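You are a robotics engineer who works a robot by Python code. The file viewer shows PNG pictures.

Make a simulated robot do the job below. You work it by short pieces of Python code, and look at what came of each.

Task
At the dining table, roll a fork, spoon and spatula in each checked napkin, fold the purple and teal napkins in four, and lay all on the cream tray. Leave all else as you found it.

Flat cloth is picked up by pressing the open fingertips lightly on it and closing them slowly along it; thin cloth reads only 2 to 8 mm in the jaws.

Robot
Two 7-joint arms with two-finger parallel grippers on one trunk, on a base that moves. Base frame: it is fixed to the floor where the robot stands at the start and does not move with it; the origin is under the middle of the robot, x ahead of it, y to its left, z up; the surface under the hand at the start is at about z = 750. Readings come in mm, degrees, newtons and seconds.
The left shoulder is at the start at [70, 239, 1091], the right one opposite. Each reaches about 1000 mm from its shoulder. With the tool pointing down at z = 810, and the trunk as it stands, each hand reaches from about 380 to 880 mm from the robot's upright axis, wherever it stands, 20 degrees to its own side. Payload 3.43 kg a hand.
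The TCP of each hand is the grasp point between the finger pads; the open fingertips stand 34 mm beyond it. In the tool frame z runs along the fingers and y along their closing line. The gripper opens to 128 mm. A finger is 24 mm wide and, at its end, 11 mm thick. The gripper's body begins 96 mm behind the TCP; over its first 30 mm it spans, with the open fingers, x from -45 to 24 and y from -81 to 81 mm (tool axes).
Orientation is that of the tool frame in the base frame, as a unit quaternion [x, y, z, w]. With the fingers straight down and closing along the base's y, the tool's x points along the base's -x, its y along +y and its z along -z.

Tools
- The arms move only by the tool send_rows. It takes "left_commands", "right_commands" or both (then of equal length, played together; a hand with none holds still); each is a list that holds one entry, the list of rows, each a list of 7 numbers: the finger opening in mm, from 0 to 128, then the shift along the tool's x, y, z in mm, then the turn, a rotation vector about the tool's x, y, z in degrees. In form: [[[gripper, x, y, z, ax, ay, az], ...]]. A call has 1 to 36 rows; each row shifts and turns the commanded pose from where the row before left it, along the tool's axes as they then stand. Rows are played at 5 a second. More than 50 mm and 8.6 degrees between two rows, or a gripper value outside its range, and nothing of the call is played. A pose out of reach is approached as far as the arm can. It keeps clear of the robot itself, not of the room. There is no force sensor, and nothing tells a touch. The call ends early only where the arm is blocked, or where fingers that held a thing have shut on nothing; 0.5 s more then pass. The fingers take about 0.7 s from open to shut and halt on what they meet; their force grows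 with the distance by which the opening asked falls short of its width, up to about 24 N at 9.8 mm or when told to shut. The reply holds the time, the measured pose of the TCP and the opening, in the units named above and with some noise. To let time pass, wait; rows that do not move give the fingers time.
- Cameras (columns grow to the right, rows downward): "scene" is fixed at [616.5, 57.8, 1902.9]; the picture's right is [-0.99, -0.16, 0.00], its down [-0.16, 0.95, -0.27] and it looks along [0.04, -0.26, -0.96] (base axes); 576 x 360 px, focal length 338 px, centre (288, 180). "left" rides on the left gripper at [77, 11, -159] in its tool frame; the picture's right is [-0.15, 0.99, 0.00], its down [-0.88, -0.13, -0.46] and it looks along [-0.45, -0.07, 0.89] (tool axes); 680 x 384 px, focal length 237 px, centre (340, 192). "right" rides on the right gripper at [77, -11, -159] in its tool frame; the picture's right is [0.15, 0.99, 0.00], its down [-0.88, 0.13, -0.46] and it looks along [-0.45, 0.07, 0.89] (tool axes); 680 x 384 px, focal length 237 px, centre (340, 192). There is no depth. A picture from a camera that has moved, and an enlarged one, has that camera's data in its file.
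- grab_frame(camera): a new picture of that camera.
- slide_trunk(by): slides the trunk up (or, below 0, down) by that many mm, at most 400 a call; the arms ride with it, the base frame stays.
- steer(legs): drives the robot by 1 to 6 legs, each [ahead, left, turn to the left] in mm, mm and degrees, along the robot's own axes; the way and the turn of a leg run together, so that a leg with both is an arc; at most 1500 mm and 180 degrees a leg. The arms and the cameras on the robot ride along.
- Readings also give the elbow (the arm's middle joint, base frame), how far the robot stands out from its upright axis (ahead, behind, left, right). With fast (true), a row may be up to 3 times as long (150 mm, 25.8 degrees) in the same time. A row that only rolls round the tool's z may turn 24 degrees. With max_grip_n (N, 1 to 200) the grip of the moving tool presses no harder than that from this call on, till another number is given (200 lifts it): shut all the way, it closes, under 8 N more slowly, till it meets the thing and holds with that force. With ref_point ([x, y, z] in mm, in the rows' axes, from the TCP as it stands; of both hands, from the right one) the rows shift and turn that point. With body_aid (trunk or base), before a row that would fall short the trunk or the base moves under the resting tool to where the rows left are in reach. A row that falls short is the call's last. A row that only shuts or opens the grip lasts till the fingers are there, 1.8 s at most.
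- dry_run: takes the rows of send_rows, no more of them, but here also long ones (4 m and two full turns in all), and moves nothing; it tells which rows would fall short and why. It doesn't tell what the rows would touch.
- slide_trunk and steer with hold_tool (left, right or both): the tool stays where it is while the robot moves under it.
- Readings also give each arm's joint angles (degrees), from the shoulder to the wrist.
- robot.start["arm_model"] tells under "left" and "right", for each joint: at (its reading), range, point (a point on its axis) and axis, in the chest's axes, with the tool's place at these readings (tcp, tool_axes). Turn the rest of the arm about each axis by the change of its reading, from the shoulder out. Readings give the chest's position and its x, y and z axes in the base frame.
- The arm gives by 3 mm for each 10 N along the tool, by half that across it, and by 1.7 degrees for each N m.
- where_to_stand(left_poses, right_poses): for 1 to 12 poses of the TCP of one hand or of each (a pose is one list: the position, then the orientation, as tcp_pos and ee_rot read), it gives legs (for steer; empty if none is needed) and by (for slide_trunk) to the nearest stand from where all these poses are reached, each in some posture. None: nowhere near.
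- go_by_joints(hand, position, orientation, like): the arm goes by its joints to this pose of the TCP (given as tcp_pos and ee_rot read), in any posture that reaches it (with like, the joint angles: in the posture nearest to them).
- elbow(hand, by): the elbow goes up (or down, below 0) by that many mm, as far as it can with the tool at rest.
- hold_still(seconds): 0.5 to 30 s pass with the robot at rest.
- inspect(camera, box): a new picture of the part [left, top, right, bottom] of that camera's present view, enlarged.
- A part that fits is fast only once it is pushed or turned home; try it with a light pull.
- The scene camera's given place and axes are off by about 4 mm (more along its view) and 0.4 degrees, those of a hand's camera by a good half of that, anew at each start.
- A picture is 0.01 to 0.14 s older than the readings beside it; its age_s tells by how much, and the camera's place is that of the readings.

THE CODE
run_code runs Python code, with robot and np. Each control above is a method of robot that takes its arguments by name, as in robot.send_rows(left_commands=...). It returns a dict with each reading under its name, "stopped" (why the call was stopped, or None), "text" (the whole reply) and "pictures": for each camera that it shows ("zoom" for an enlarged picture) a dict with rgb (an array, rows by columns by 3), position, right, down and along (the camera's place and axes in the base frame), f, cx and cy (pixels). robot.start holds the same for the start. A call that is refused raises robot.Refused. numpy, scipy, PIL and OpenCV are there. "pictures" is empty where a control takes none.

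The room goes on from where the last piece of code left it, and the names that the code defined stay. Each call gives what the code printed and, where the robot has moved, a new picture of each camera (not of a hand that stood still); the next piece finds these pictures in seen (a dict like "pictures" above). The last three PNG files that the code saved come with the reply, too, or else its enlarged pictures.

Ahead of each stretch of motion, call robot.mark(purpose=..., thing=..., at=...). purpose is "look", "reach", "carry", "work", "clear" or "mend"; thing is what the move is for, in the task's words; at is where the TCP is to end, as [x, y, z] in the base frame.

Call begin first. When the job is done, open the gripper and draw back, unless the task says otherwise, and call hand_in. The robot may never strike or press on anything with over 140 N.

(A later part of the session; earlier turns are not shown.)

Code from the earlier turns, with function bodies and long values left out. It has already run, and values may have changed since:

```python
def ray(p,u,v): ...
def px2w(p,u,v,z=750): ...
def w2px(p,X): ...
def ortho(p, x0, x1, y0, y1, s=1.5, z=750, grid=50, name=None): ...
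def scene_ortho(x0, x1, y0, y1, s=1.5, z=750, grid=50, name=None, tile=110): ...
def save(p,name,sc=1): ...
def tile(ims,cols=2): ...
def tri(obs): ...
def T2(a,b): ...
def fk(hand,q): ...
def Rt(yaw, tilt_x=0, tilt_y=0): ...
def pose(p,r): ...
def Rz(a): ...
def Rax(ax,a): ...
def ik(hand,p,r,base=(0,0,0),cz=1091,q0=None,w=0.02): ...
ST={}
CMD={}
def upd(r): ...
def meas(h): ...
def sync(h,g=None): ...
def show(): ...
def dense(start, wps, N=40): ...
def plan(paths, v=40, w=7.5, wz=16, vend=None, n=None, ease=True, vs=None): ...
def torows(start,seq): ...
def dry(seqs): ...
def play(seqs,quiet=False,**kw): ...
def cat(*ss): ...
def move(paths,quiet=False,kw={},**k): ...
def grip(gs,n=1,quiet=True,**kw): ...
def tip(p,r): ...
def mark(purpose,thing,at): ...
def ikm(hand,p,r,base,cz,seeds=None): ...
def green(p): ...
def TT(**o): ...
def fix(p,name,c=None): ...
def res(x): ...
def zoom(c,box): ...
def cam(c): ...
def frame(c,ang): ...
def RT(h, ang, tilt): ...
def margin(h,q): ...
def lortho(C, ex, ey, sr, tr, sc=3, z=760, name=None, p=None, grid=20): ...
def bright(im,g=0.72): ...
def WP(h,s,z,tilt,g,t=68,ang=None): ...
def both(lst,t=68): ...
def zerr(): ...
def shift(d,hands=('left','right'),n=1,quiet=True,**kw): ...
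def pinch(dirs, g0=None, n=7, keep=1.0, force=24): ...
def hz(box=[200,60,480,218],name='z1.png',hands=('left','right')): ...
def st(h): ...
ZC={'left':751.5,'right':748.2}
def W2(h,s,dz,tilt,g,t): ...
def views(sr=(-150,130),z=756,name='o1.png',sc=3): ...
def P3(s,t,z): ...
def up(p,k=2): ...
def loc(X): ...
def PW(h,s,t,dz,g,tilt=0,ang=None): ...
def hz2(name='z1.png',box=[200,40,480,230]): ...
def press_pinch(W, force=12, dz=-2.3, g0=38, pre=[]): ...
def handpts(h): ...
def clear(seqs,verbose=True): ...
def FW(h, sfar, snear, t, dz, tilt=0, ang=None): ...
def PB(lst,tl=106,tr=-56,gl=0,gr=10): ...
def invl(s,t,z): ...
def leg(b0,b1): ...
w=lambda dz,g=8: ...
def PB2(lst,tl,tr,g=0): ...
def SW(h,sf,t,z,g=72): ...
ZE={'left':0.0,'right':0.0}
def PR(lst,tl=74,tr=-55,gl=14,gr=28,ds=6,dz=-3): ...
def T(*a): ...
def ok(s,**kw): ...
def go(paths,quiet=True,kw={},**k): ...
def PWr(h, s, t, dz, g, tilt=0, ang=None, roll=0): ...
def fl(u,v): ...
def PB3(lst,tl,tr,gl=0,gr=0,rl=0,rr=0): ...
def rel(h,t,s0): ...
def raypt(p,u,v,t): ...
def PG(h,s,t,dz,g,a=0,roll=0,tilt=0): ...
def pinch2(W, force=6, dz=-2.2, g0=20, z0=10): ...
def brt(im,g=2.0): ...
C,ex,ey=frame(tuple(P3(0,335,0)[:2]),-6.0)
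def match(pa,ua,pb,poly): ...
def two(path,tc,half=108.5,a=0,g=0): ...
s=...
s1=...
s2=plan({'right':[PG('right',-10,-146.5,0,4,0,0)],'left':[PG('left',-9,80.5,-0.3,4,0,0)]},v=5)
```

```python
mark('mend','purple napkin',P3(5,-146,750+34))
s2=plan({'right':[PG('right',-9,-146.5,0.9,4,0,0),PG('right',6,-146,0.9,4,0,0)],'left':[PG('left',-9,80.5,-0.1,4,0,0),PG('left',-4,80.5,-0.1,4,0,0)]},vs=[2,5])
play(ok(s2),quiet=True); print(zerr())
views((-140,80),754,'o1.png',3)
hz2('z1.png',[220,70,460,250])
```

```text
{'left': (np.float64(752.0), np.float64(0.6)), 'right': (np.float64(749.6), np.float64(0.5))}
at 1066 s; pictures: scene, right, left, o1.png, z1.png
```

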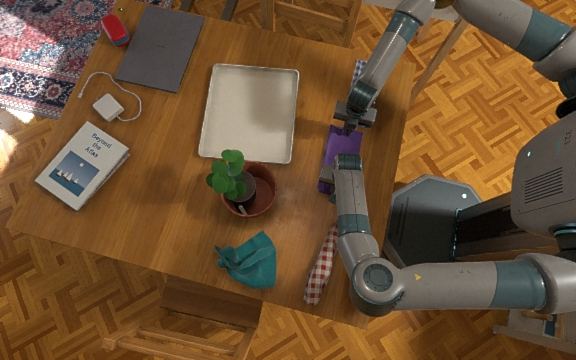

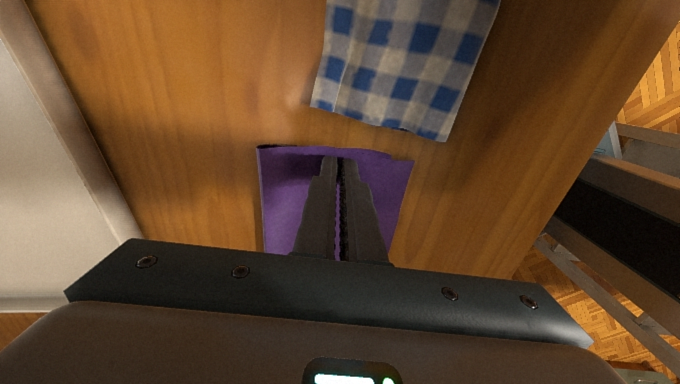

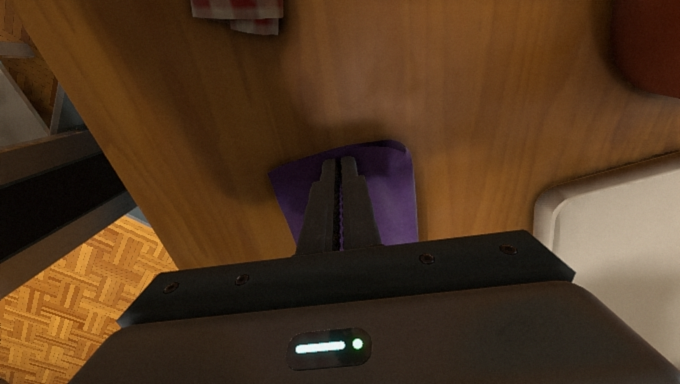

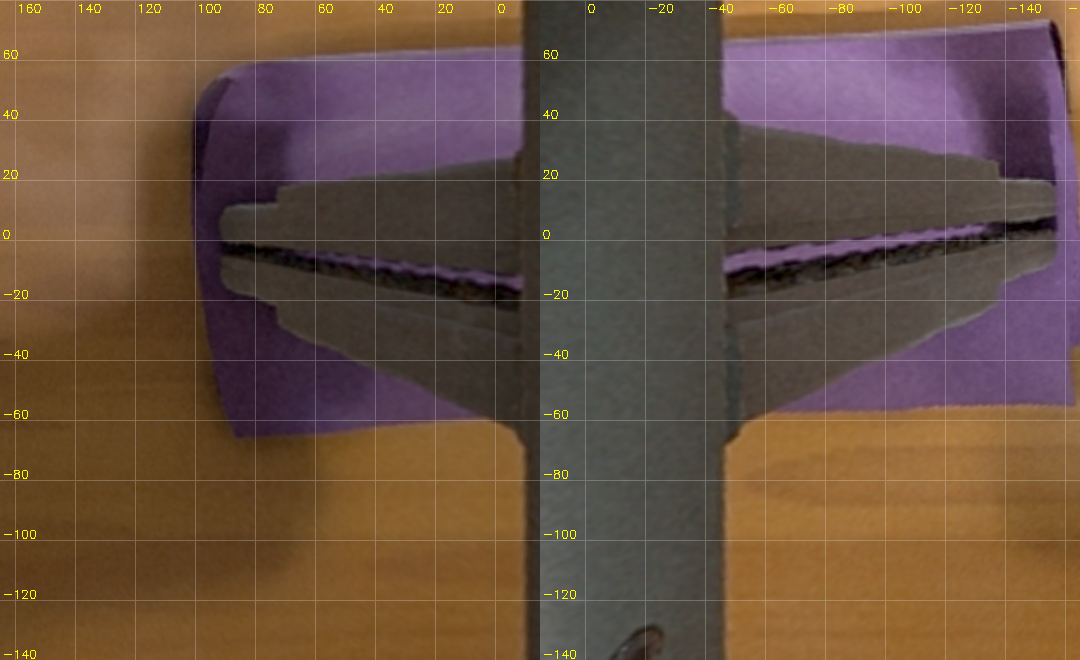

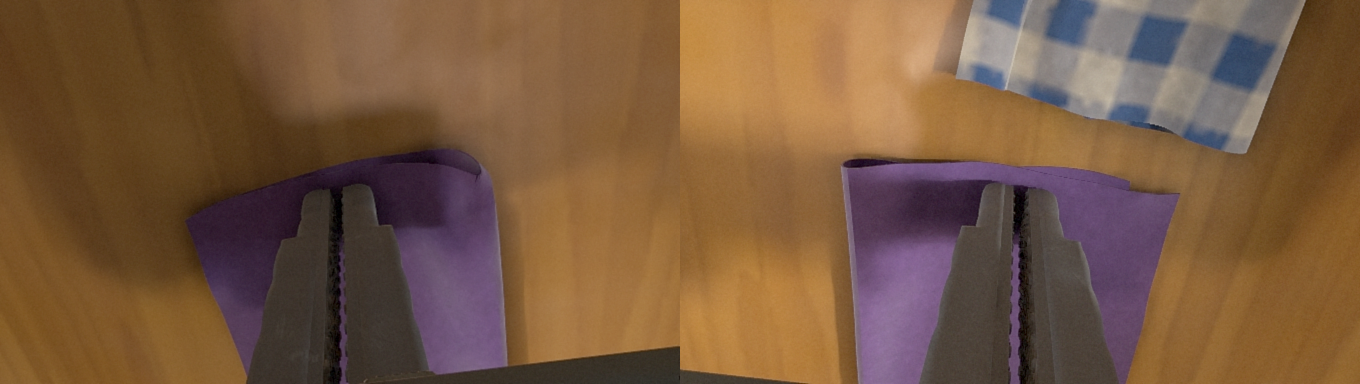

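```python
print(ST['stands out'],ST['trunk travel left (down, up)'],ST['robot x, y, heading'])
def pose7(P): return [float(x) for x in P[0]]+[float(x) for x in P[1].as_quat()]
def wts(**k):
    r=robot.where_to_stand(**{h+'_poses':[pose7(p) for p in ps] for h,ps in k.items()}); return r.get('legs'),r.get('by')
for t_ in (-270,-110):
    for tl in (45,60,75):
        print('R',t_,tl,wts(right=[PG('right',-195,t_,2,30,0,0,tl)]))
for t_ in (100,0):
    for tl in (45,60,75):
        print('L',t_,tl,wts(left=[PG('left',-195,t_,2,30,0,0,tl)]))
for a in (90,-90):
    far,near=('right','left') if a==90 else ('left','right')
    print(a,wts(**{far:[PG(far,53,-29,0,40,a,0,-8)],near:[PG(near,-27,-33,0,40,a,0,20)]}))
```

```text
[650.0, 300.0, 450.0, 490.0] [-667.0, 273.0] [-85.3, -269.4, -5.6]
R -270 45 ([], 100.0)
R -270 60 ([], 0.0)
R -270 75 ([], 0.0)
R -110 45 ([], 100.0)
R -110 60 ([], 0.0)
R -110 75 ([], 0.0)
L 100 45 ([], 100.0)
L 100 60 ([], 0.0)
L 100 75 ([], 0.0)
L 0 45 ([], 0.0)
L 0 60 ([], 0.0)
L 0 75 ([], 0.0)
90 ([[75.0, 0.0, 0.0]], 0.0)
-90 ([[75.0, 0.0, 0.0]], 0.0)
at 1066 s; pictures: scene
```

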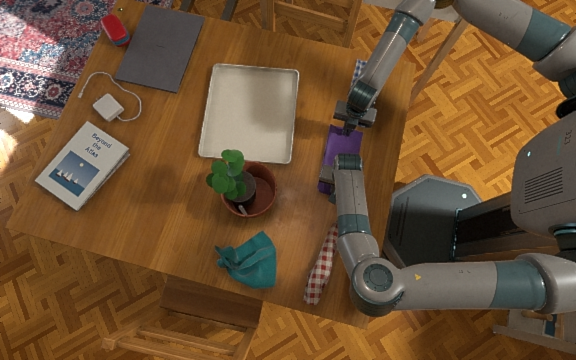

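```python
def PX(h,s,t,dz,g,a=0,lean=0,tilt=0):
    # lean: about the closing line, >0 toward the camera's side; tilt: about the pad's width; a: turn of it all about the upright
    Rr=Rz(a)*PG(h,0,0,0,g,0,lean if h=='right' else -lean,tilt)[1]
    return (tip(P3(s,t,ZC[h]-ZE[h]+dz),Rr),Rr,g)
def pair(sc,tc,dz,g,a,d,lean=(0,0),tilt=0):
    u=np.array([-np.sin(np.radians(a)),np.cos(np.radians(a))]); c=np.array([sc,tc])
    g=g if np.ndim(g) else (g,g); dz=dz if np.ndim(dz) else (dz,dz)
    return {'left':PX('left',*(c+d*u),dz[0],g[0],a,lean[0],tilt),'right':PX('right',*(c-d*u),dz[1],g[1],a,lean[1],tilt)}
def pp(lst): return {h:[q[h] for q in lst] for h in ('left','right')}
import io,contextlib
def trydry(s):
    with contextlib.redirect_stdout(io.StringIO()): d=dry(s)
    return (d['text'] if isinstance(d,dict) else str(d))[:700]
a=90
s=plan(pp([pair(0,-32,40,30,20,110,(3,3)),pair(10,-32,45,40,60,70,(8,8)),pair(13,-31,30,40,90,40,(16,10)),pair(13,-31,0,40,90,40,(16,10)),pair(13,-31,130,0,90,40,(16,10)),pair(0,-60,140,0,0,40,(16,10))]),v=48,w=8.4)
print(len(s['left']),trydry(s))
s=plan(pp([pair(0,-32,40,30,-20,110,(3,3)),pair(10,-32,45,40,-60,70,(8,8)),pair(13,-31,30,40,-90,40,(10,16)),pair(13,-31,0,40,-90,40,(10,16)),pair(13,-31,130,0,-90,40,(10,16)),pair(0,-60,140,0,0,40,(10,16))]),v=48,w=8.4)
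print(len(s['left']),trydry(s))
print(ST['left_joint angles'],ST['right_joint angles'],ST["left joints allow a turn about the tool's z of"],ST["right joints allow a turn about the tool's z of"])
```

```text
27 every row is in reach
27 every row is in reach
[88.0, 21.9, -113.0, 97.7, 84.5, -66.5, -13.0] [93.8, 27.2, -122.5, 99.5, 88.1, -58.7, -17.8] [150.0, -190.0] [190.0, -150.0]
at 1066 s; pictures: scene
```

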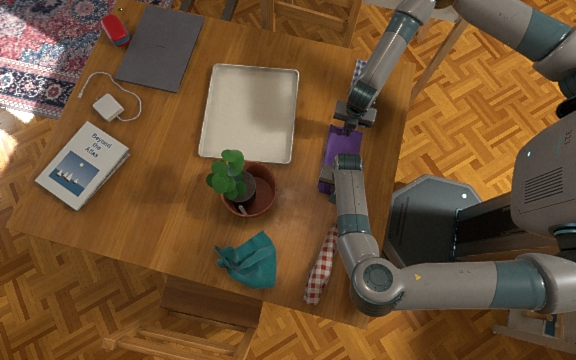

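```python
from copy import deepcopy
def longdry(paths):
    # long rows: only key poses
    seq={h:list(p) for h,p in paths.items()}
    return trydry(seq)
for a,ln in ((90,(16,10)),(-90,(10,16))):
  for tc in (-245,):
    K=[pair(0,-32,40,30,a*.25,110,(3,3)),pair(13,-31,30,40,a,40,ln),pair(13,-31,130,0,a,40,ln),pair(-60,-150,140,0,0,40,ln),pair(-100,tc,115,0,0,40,ln),pair(-150,tc,88,0,0,40,ln,15),pair(-185,tc,50,0,0,40,ln,32),pair(-200,tc,22,0,0,40,ln,42)]
    print(a,tc,longdry(pp(K)))
print(longdry({'right':[PG('right',-100,-200,120,30),PG('right',-220,-245,60,30,0,0,45),PG('right',-205,-245,2,30,0,0,65)]}))
print(longdry({'left':[PG('left',-100,100,120,30),PG('left',-220,60,60,30,0,0,45),PG('left',-205,60,2,30,0,0,65)]}))
```

```text
90 -245 right hand would fall short: row 7, 8 (row 7: joint 4 at its end (1 is at the shoulder); short by 55.0 mm and 15.0 degrees; the last pose is in reach with the trunk moved by 50.0 mm; with body_aid the robot looks for a place from which the rows are in reach)
-90 -245 right hand would fall short: row 7, 8 (row 7: joint 4 at its end (1 is at the shoulder); short by 43.0 mm and 12.0 degrees; the last pose is in reach with the trunk moved by 50.0 mm; with body_aid the robot looks for a place from which the rows are in reach)
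right hand would fall short: row 2, 3 (row 2: joint 4 at its end (1 is at the shoulder); short by 110.0 mm and 29.0 degrees; another posture of the arm reaches the last pose; with body_aid the robot looks for a place from which the rows are in reach)
left hand would fall short: row 2, 3 (row 2: joint 4 at its end (1 is at the shoulder); short by 79.0 mm and 22.0 degrees; another posture of the arm reaches the last pose; with body_aid the robot looks for a place from which the rows are in reach)
at 1066 s; pictures: scene
```

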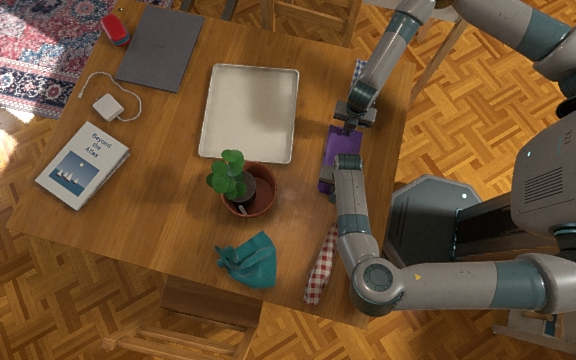

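```python
mark('reach','purple napkin',P3(54,-29,750+34))
pl=[PX('left',-5,80,22,8,0,0),PX('left',-22,62,48,30,30,8),PX('left',-36,10,52,50,68,17),PX('left',-30,-32,46,56,92,22)]
pr=[PX('right',7,-146,22,8,0,0),PX('right',28,-125,48,25,30,2),PX('right',52,-72,48,38,68,4),PX('right',55,-29,32,40,93,4)]
s=plan({'left':pl,'right':pr},v=30); clear(s); play(ok(s),quiet=True)
a_=lortho(C,ex,ey,(-100,110),(-190,120),3.2,754,p=cam('right')); save(a_,'o1.png')
a_=lortho(C,ex,ey,(-100,110),(-190,120),3.2,754,p=cam('left')); save(a_,'o2.png')
```

```text
{'left': {'pot': 112, 'leaves': 189, 'body_z': 149}, 'right': {'pot': 127, 'leaves': 131, 'body_z': 146}}
at 1069 s; pictures: scene, right, left, o1.png, o2.png
```

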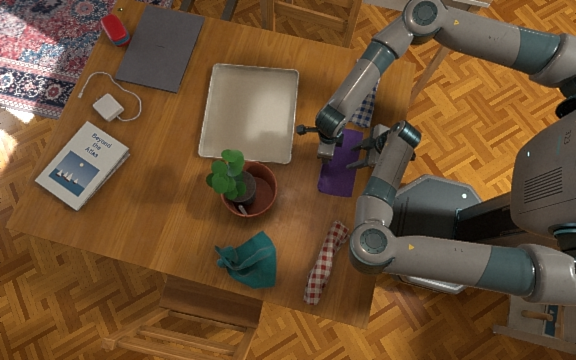

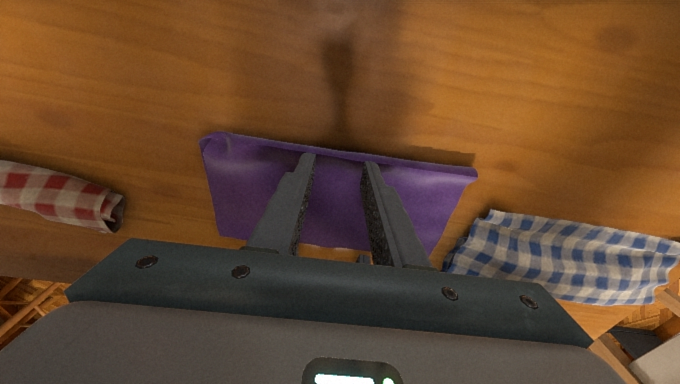

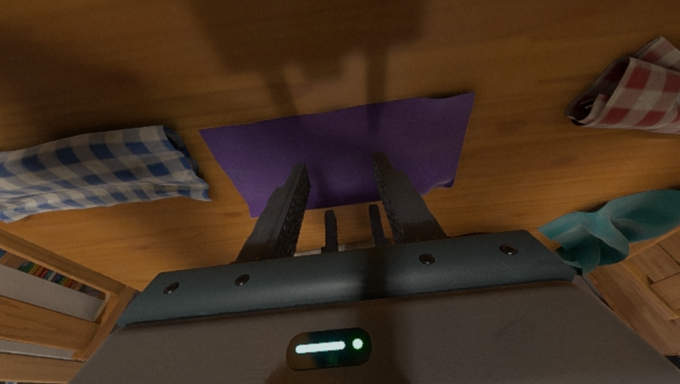

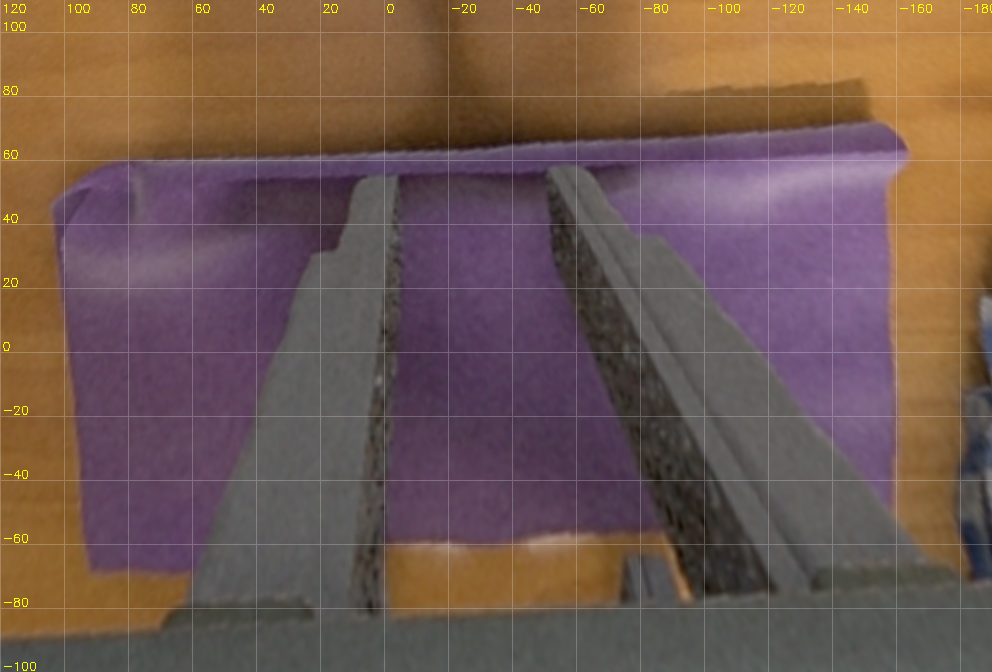

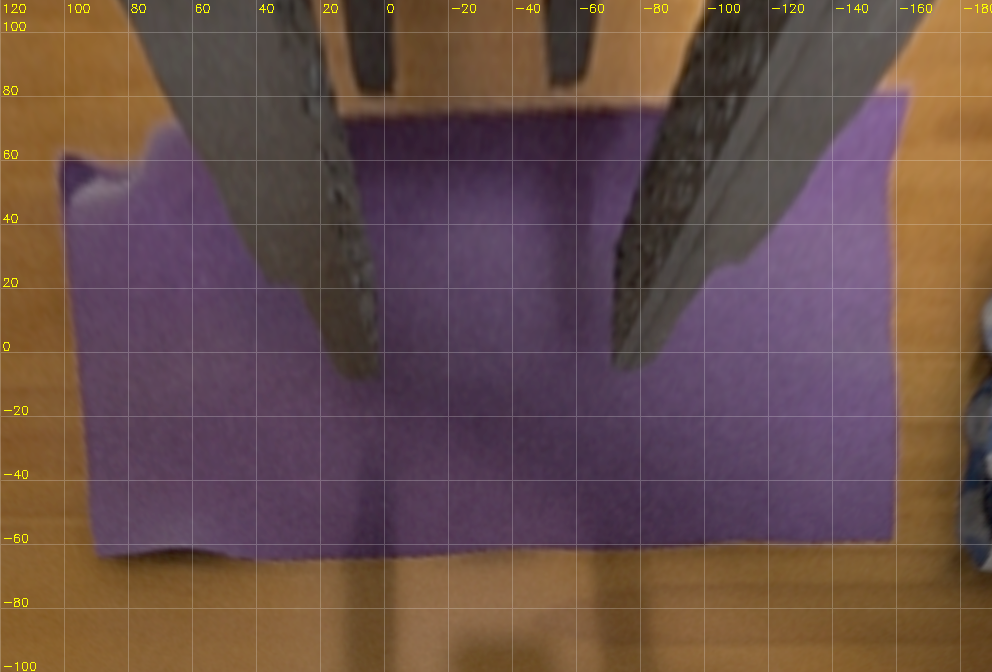

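```python
def pinchX(h,s,t,a,lean,dz=-2.0,g0=40,force=8,z0=12,tilt=0,sh=0):
    s1=plan({h:[PX(h,s,t,z0,g0,a,lean,tilt),PX(h,s,t,dz+5,g0,a,lean,tilt),PX(h,s,t,dz,g0,a,lean,tilt)]},vs=[25,8,5])
    gs=[g0]+list(np.arange(g0-4,3,-4.2))+[0,0]
    d=np.array([np.cos(np.radians(a)),np.sin(np.radians(a))])
    s2={h:[PX(h,*(np.array([s,t])+d*sh*(g0-max(g,4))/2),dz,float(g),a,lean,tilt) for g in gs]}
    play(ok(cat(s1,s2)),quiet=True,max_grip_n=force); print(zerr(),ST['left_opening'],ST['right_opening'])
mark('reach','purple napkin',P3(53,-27,750+34))
pinchX('right',53,-27,93,4,dz=-1.2,g0=44,force=8,z0=18)
mark('work','purple napkin',P3(51,-27,750+34+22))
s=go({'right':[PX('right',51,-27,22,0,93,4)]},v=10)
print(ST['right_opening'])
save(bright(cam('left')['rgb']),'l.png',2); save(bright(cam('right')['rgb']),'r.png',2)
a_=lortho(C,ex,ey,(-100,110),(-190,120),3.2,754,p=cam('left')); save(a_,'o2.png')
```

```text
{'left': (np.float64(793.7), np.float64(-1.3)), 'right': (np.float64(749.3), np.float64(2.4))} 56.4 2.6
2.3
at 1076 s; pictures: scene, right, l.png, r.png, o2.png
```

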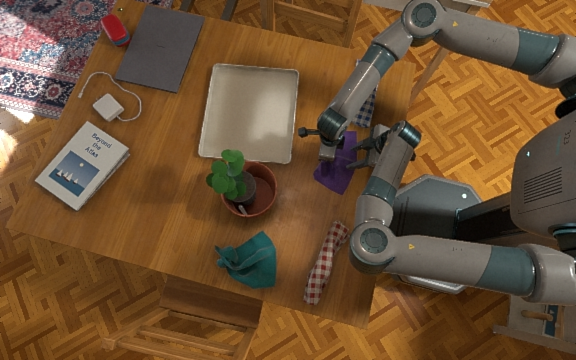

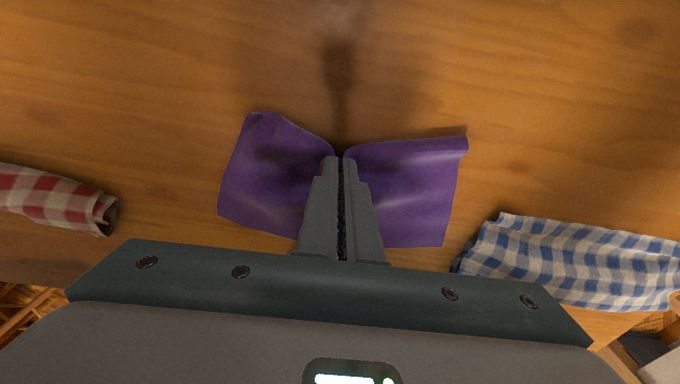

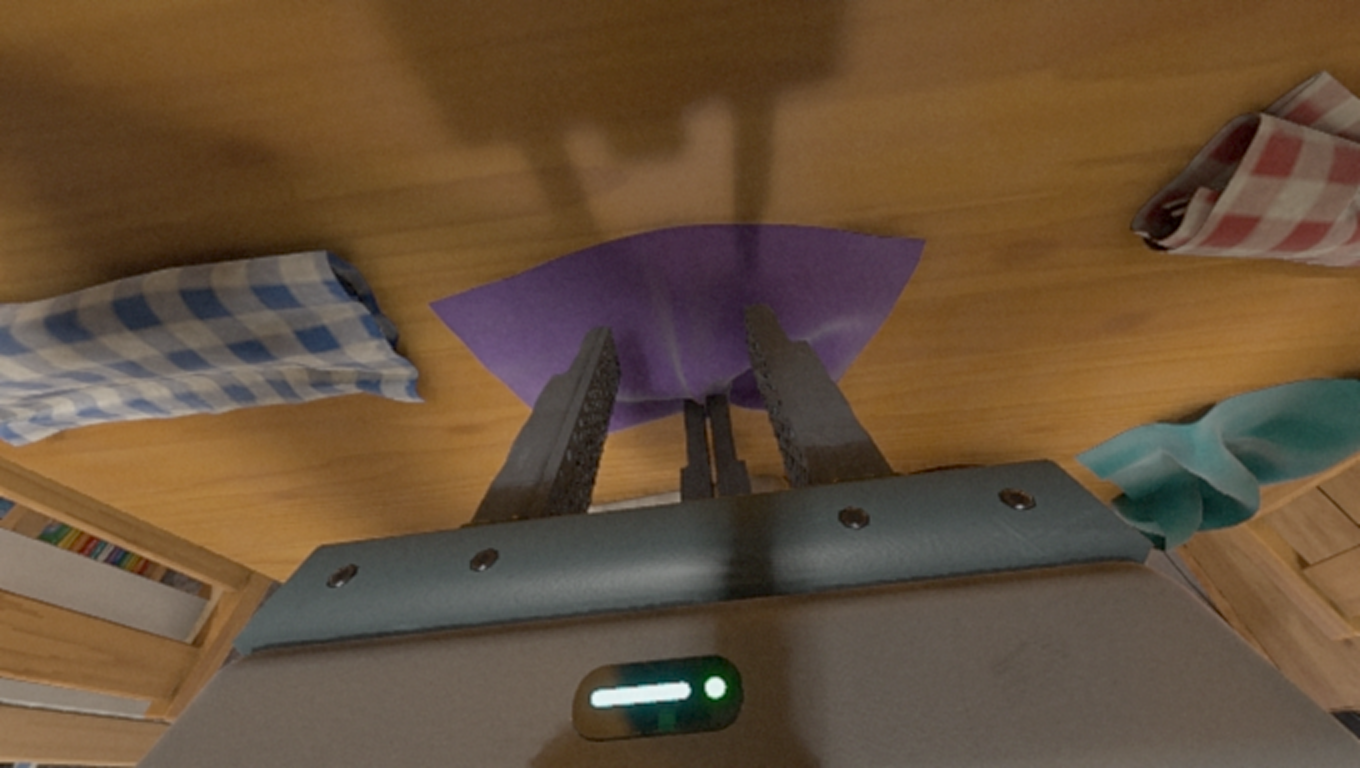

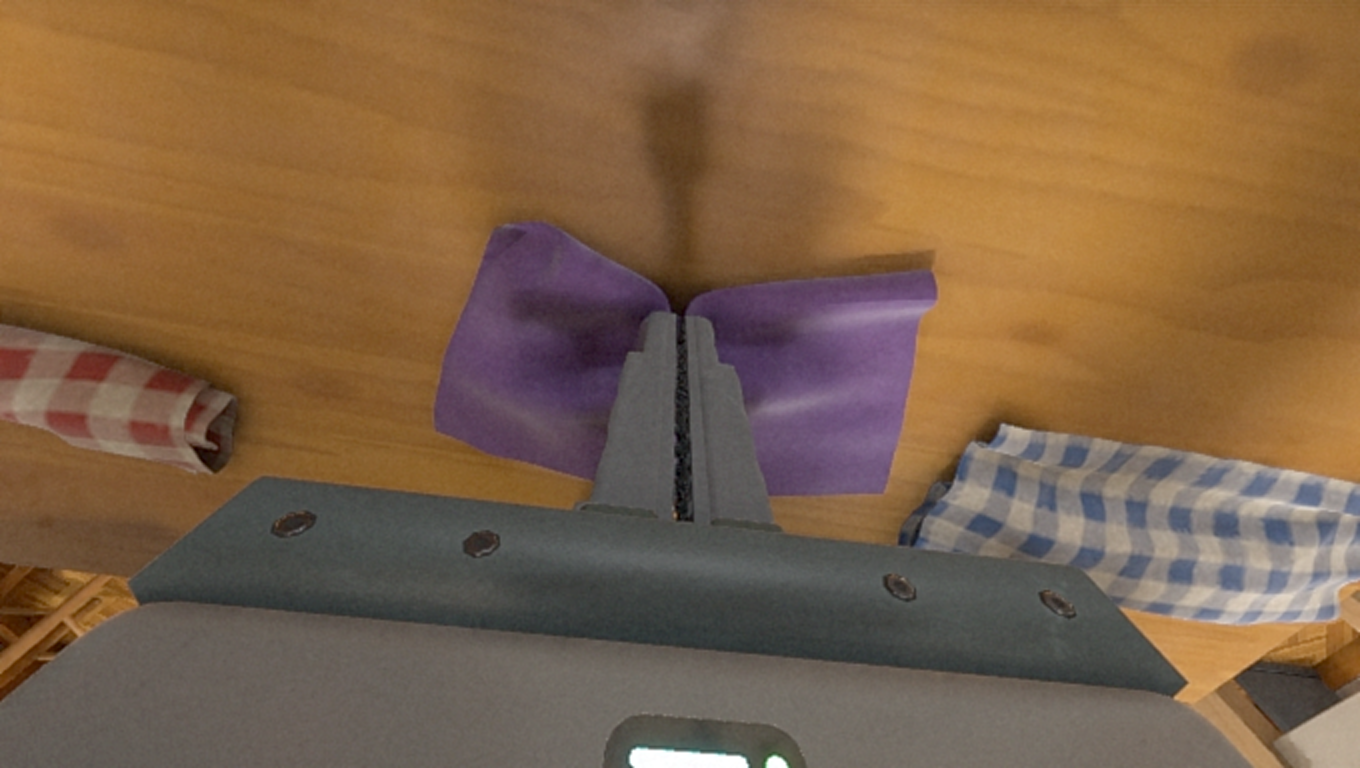

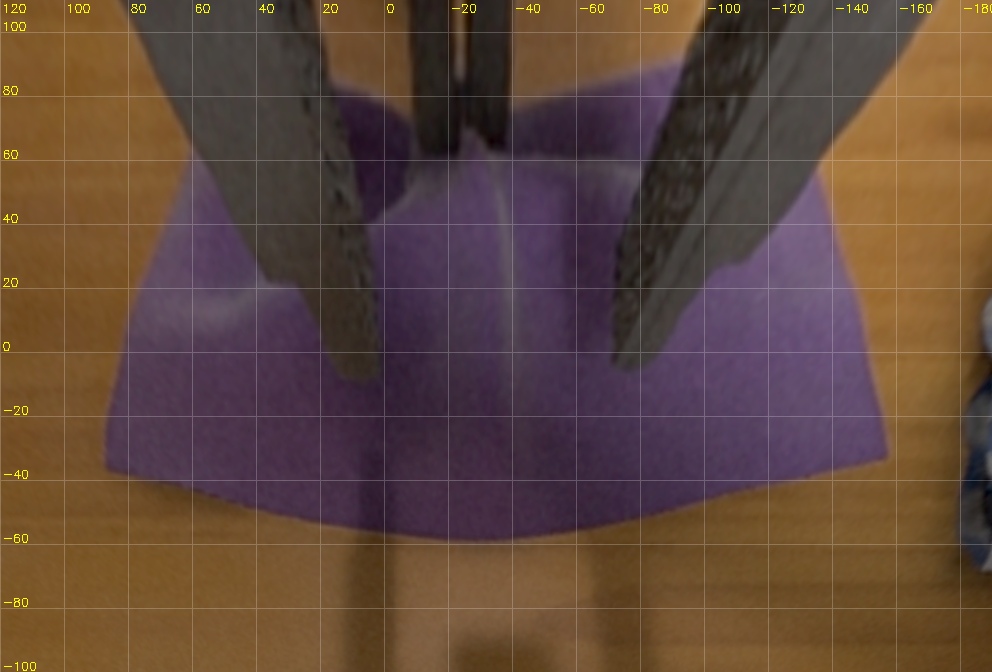

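```python
mark('reach','purple napkin',P3(-21,-33,750+34))
h='left'; g0=56
s1=plan({h:[PX(h,-22,-33,16,g0,92,22),PX(h,-21,-33,7,g0,92,22),PX(h,-21,-33,1.8,g0,92,22)]},vs=[22,8,5])
play(ok(s1),quiet=True); e=zerr(); print(e)
dz=1.8 if e['left'][1]>1.6 else 0.3
gs=[g0]+list(np.arange(g0-4,3,-4.6))+[0,0]
play(ok({h:[PX(h,-21,-33,dz,float(g),92,22) for g in gs]}),quiet=True,max_grip_n=8); print(zerr(),ST['left_opening'],ST['right_opening'])
mark('work','purple napkin',P3(-21,-33,750+34+50))
s=go({'left':[PX('left',-21,-33,16,0,92,22),PX('left',-21,-33,48,0,92,22)],'right':[PX('right',52,-28,26,0,93,4),PX('right',53,-29,54,0,93,4)]},v=14)
print(ST['left_opening'],ST['right_opening'])
save(brt(cam('left')['rgb'],1.3),'l.png',2); save(bright(cam('right')['rgb']),'r.png',2)
z=zoom('scene',[290,110,420,230]); save(bright(z['rgb']),'z.png',2)
```

```text
{'left': (np.float64(753.4), np.float64(2.6)), 'right': (np.float64(769.1), np.float64(-1.0))}
{'left': (np.float64(753.4), np.float64(2.6)), 'right': (np.float64(769.3), np.float64(-0.8))} 3.0 2.3
3.0 2.3
at 1084 s; pictures: scene, right, left, l.png, r.png, z.png
```

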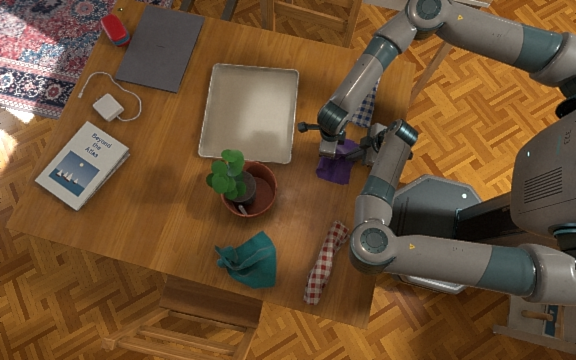

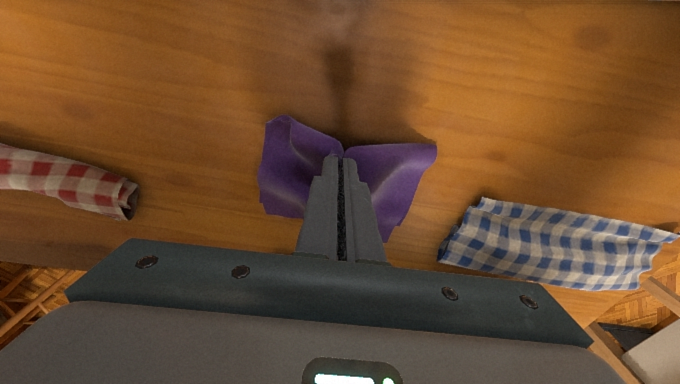

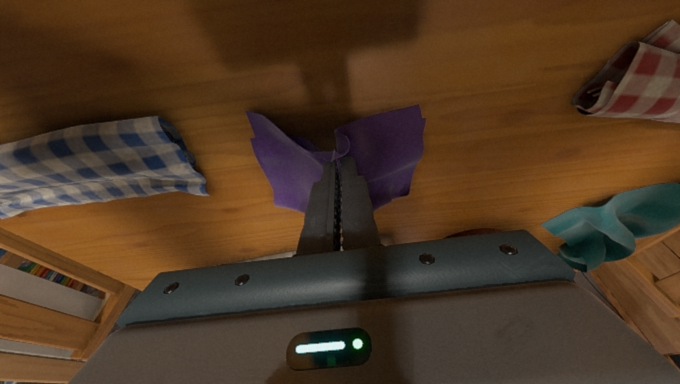

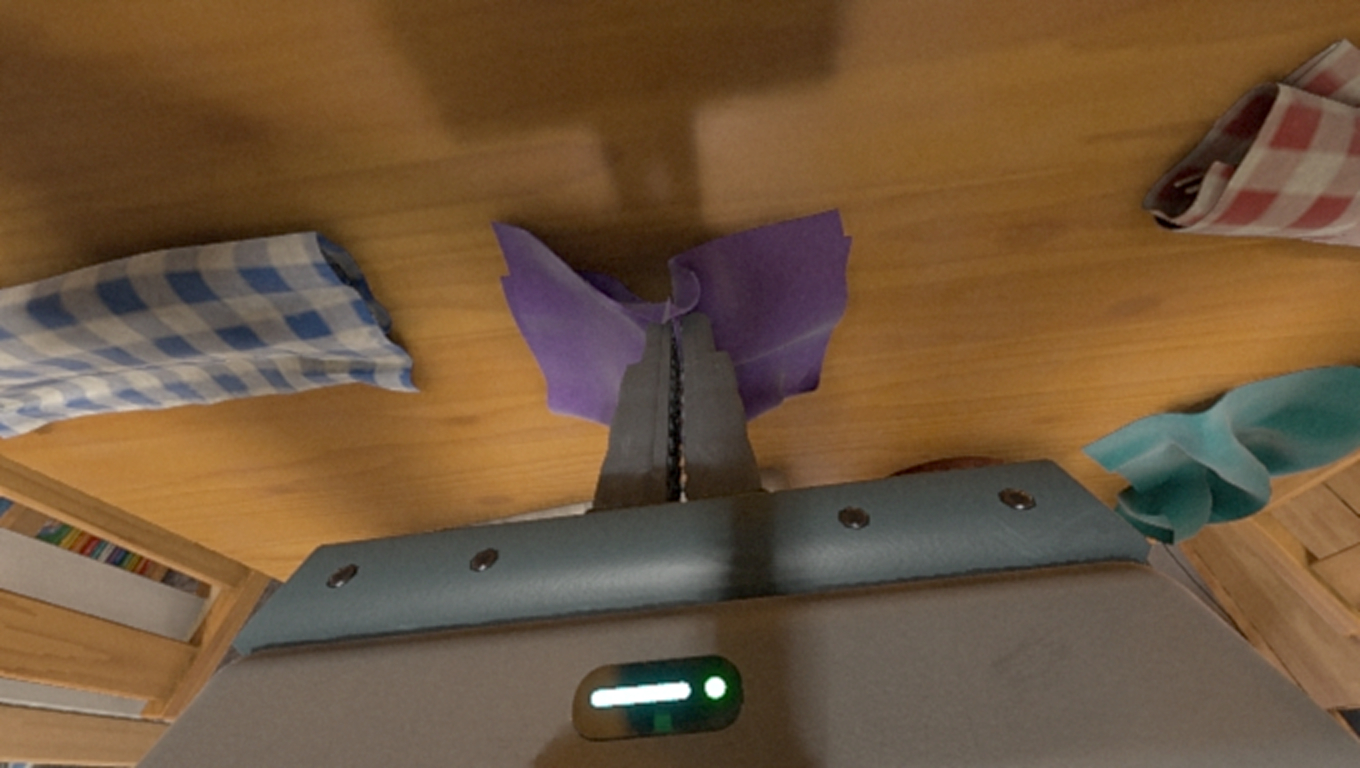

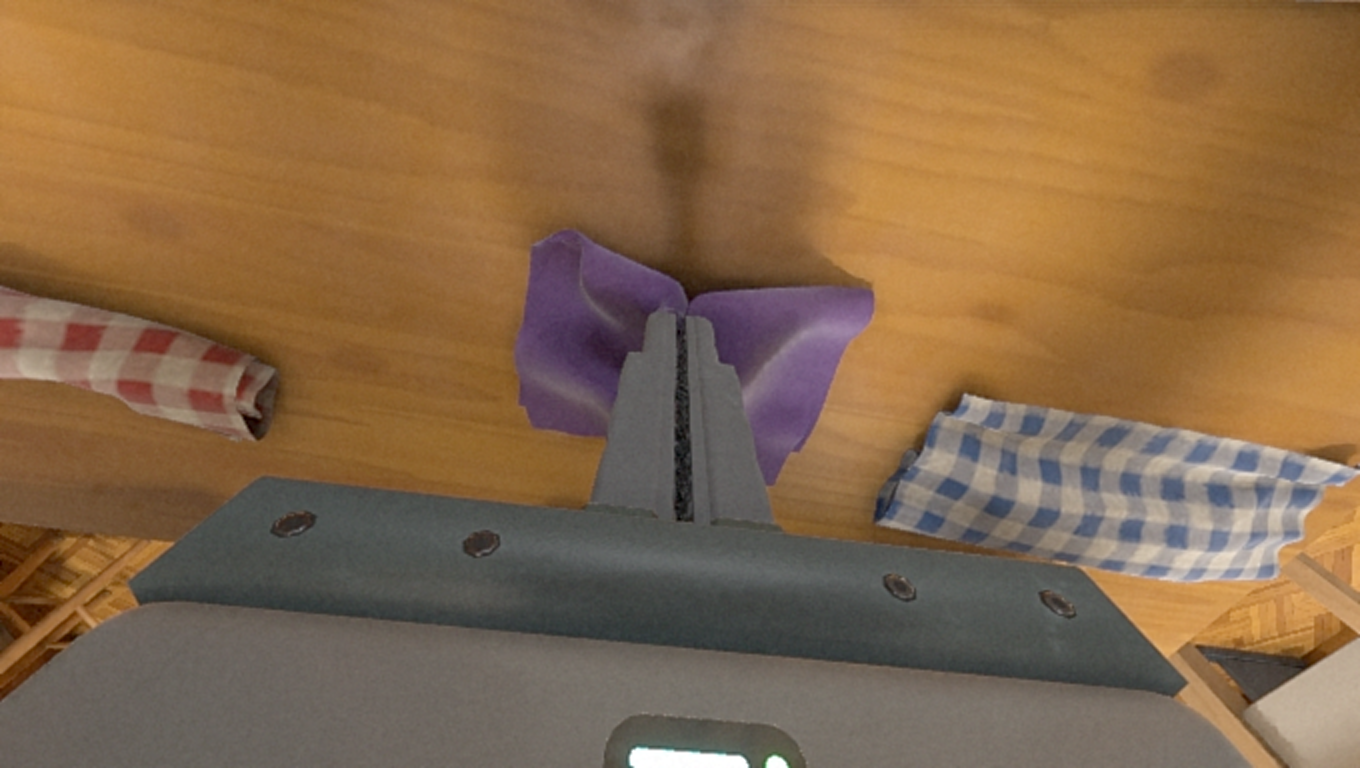

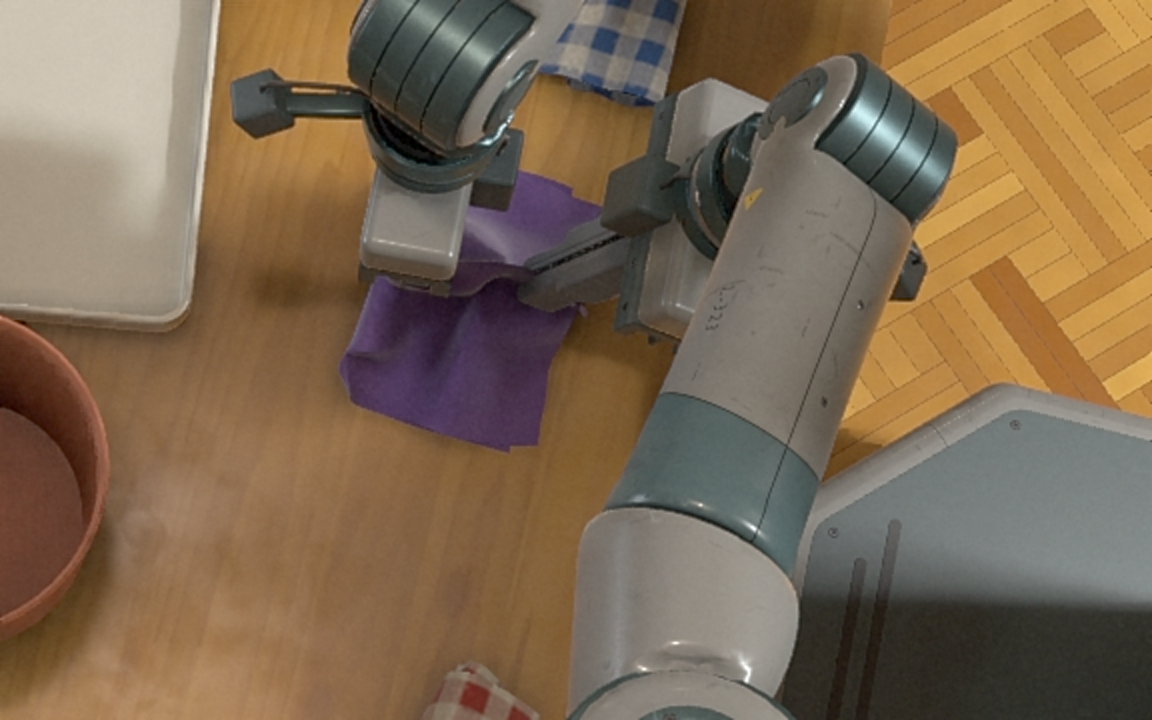

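```python
mark('work','purple napkin',P3(-23,-33,750+34+130))
s=go({'left':[PX('left',-24,-33,85,0,92,20),PX('left',-25,-33,128,0,92,18)],'right':[PX('right',55,-29,91,0,93,4),PX('right',56,-29,134,0,93,4)]},v=20)
print(ST['left_opening'],ST['right_opening'])
save(brt(zoom('left',[250,90,430,200])['rgb'],1.4),'l.png',2); save(bright(zoom('right',[250,100,430,210])['rgb']),'r.png',2)
z=zoom('scene',[300,120,400,200]); save(bright(z['rgb']),'z.png',2)
```

```text
3.0 2.3
at 1086 s; pictures: scene, right, left, l.png, r.png, z.png
```

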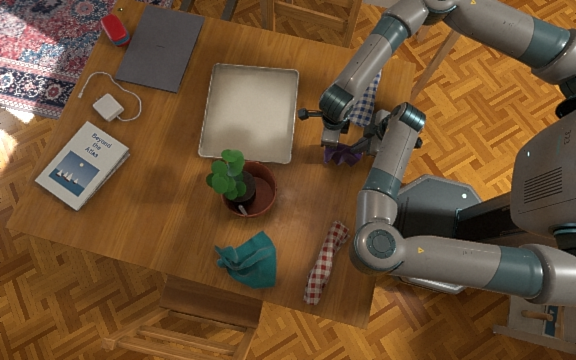

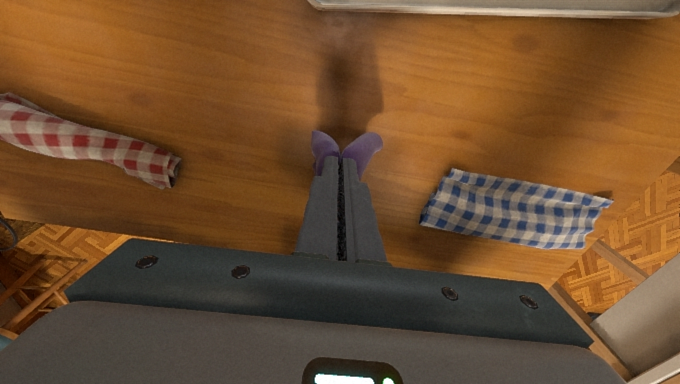

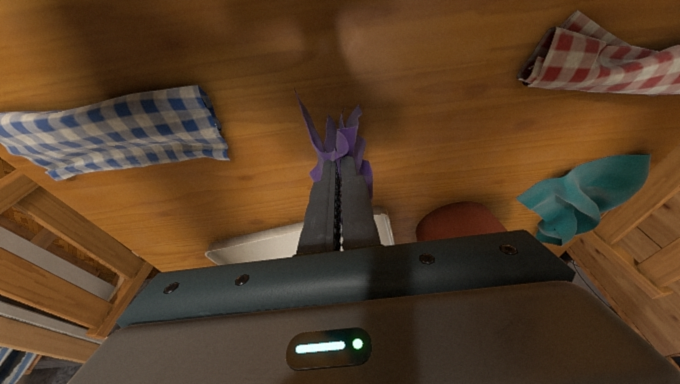

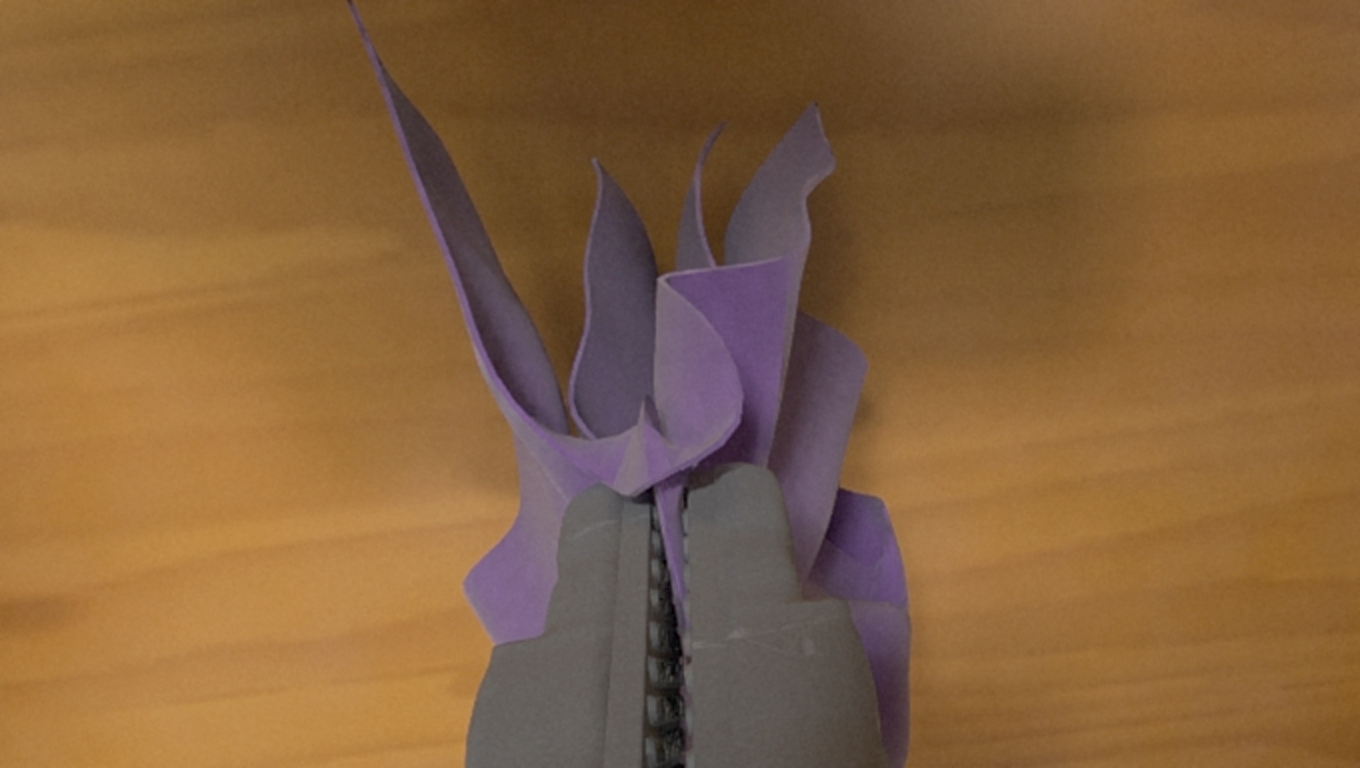

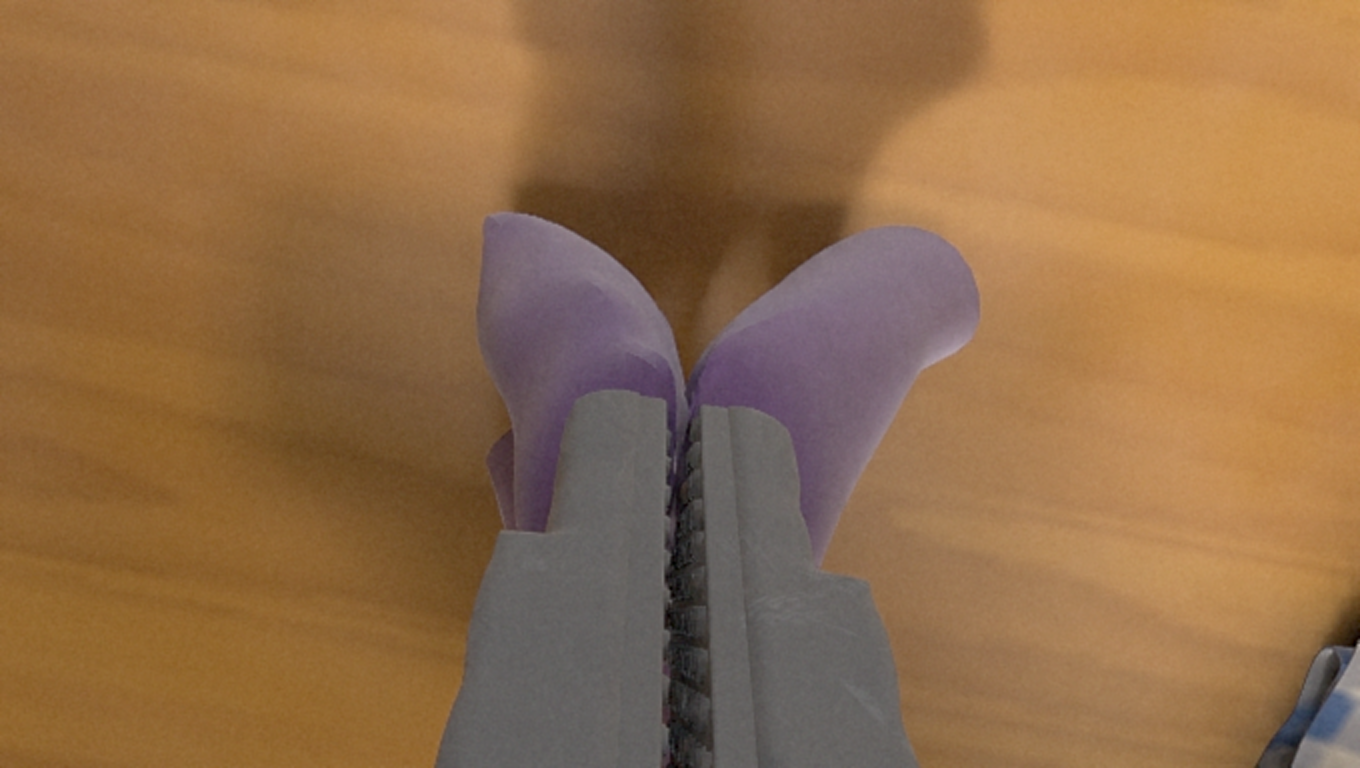

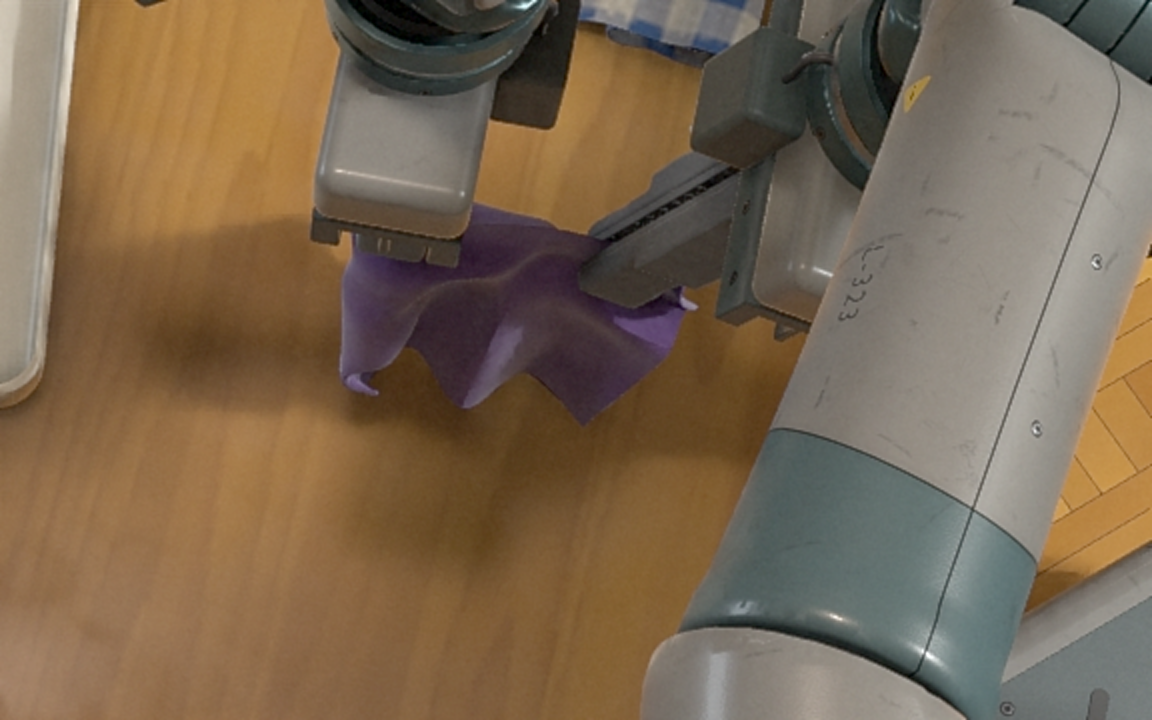

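```python
mark('work','purple napkin',P3(-30,-33,750+34+130))
s=go({'left':[PX('left',-31,-33,128,0,92,11)],'right':[PX('right',59,-29,134,0,93,3)]},v=6,w=3)
print(ST['left_opening'],ST['right_opening'],loc(ST['left_tcp_pos']),loc(ST['right_tcp_pos']),loc(CMD['left'][0]),loc(CMD['right'][0]))
save(brt(zoom('left',[250,90,430,200])['rgb'],1.4),'l.png',2); save(bright(zoom('right',[250,100,430,210])['rgb']),'r.png',2)
z=zoom('scene',[300,120,400,200]); save(bright(z['rgb']),'z.png',2)
```

```text
3.0 2.3 [-35.4 -33.4 161.6] [ 59.4 -26.5 165.1] [-37.5 -33.2 162.9] [ 60.8 -28.9 166.2]
at 1088 s; pictures: scene, left, l.png, r.png, z.png
```

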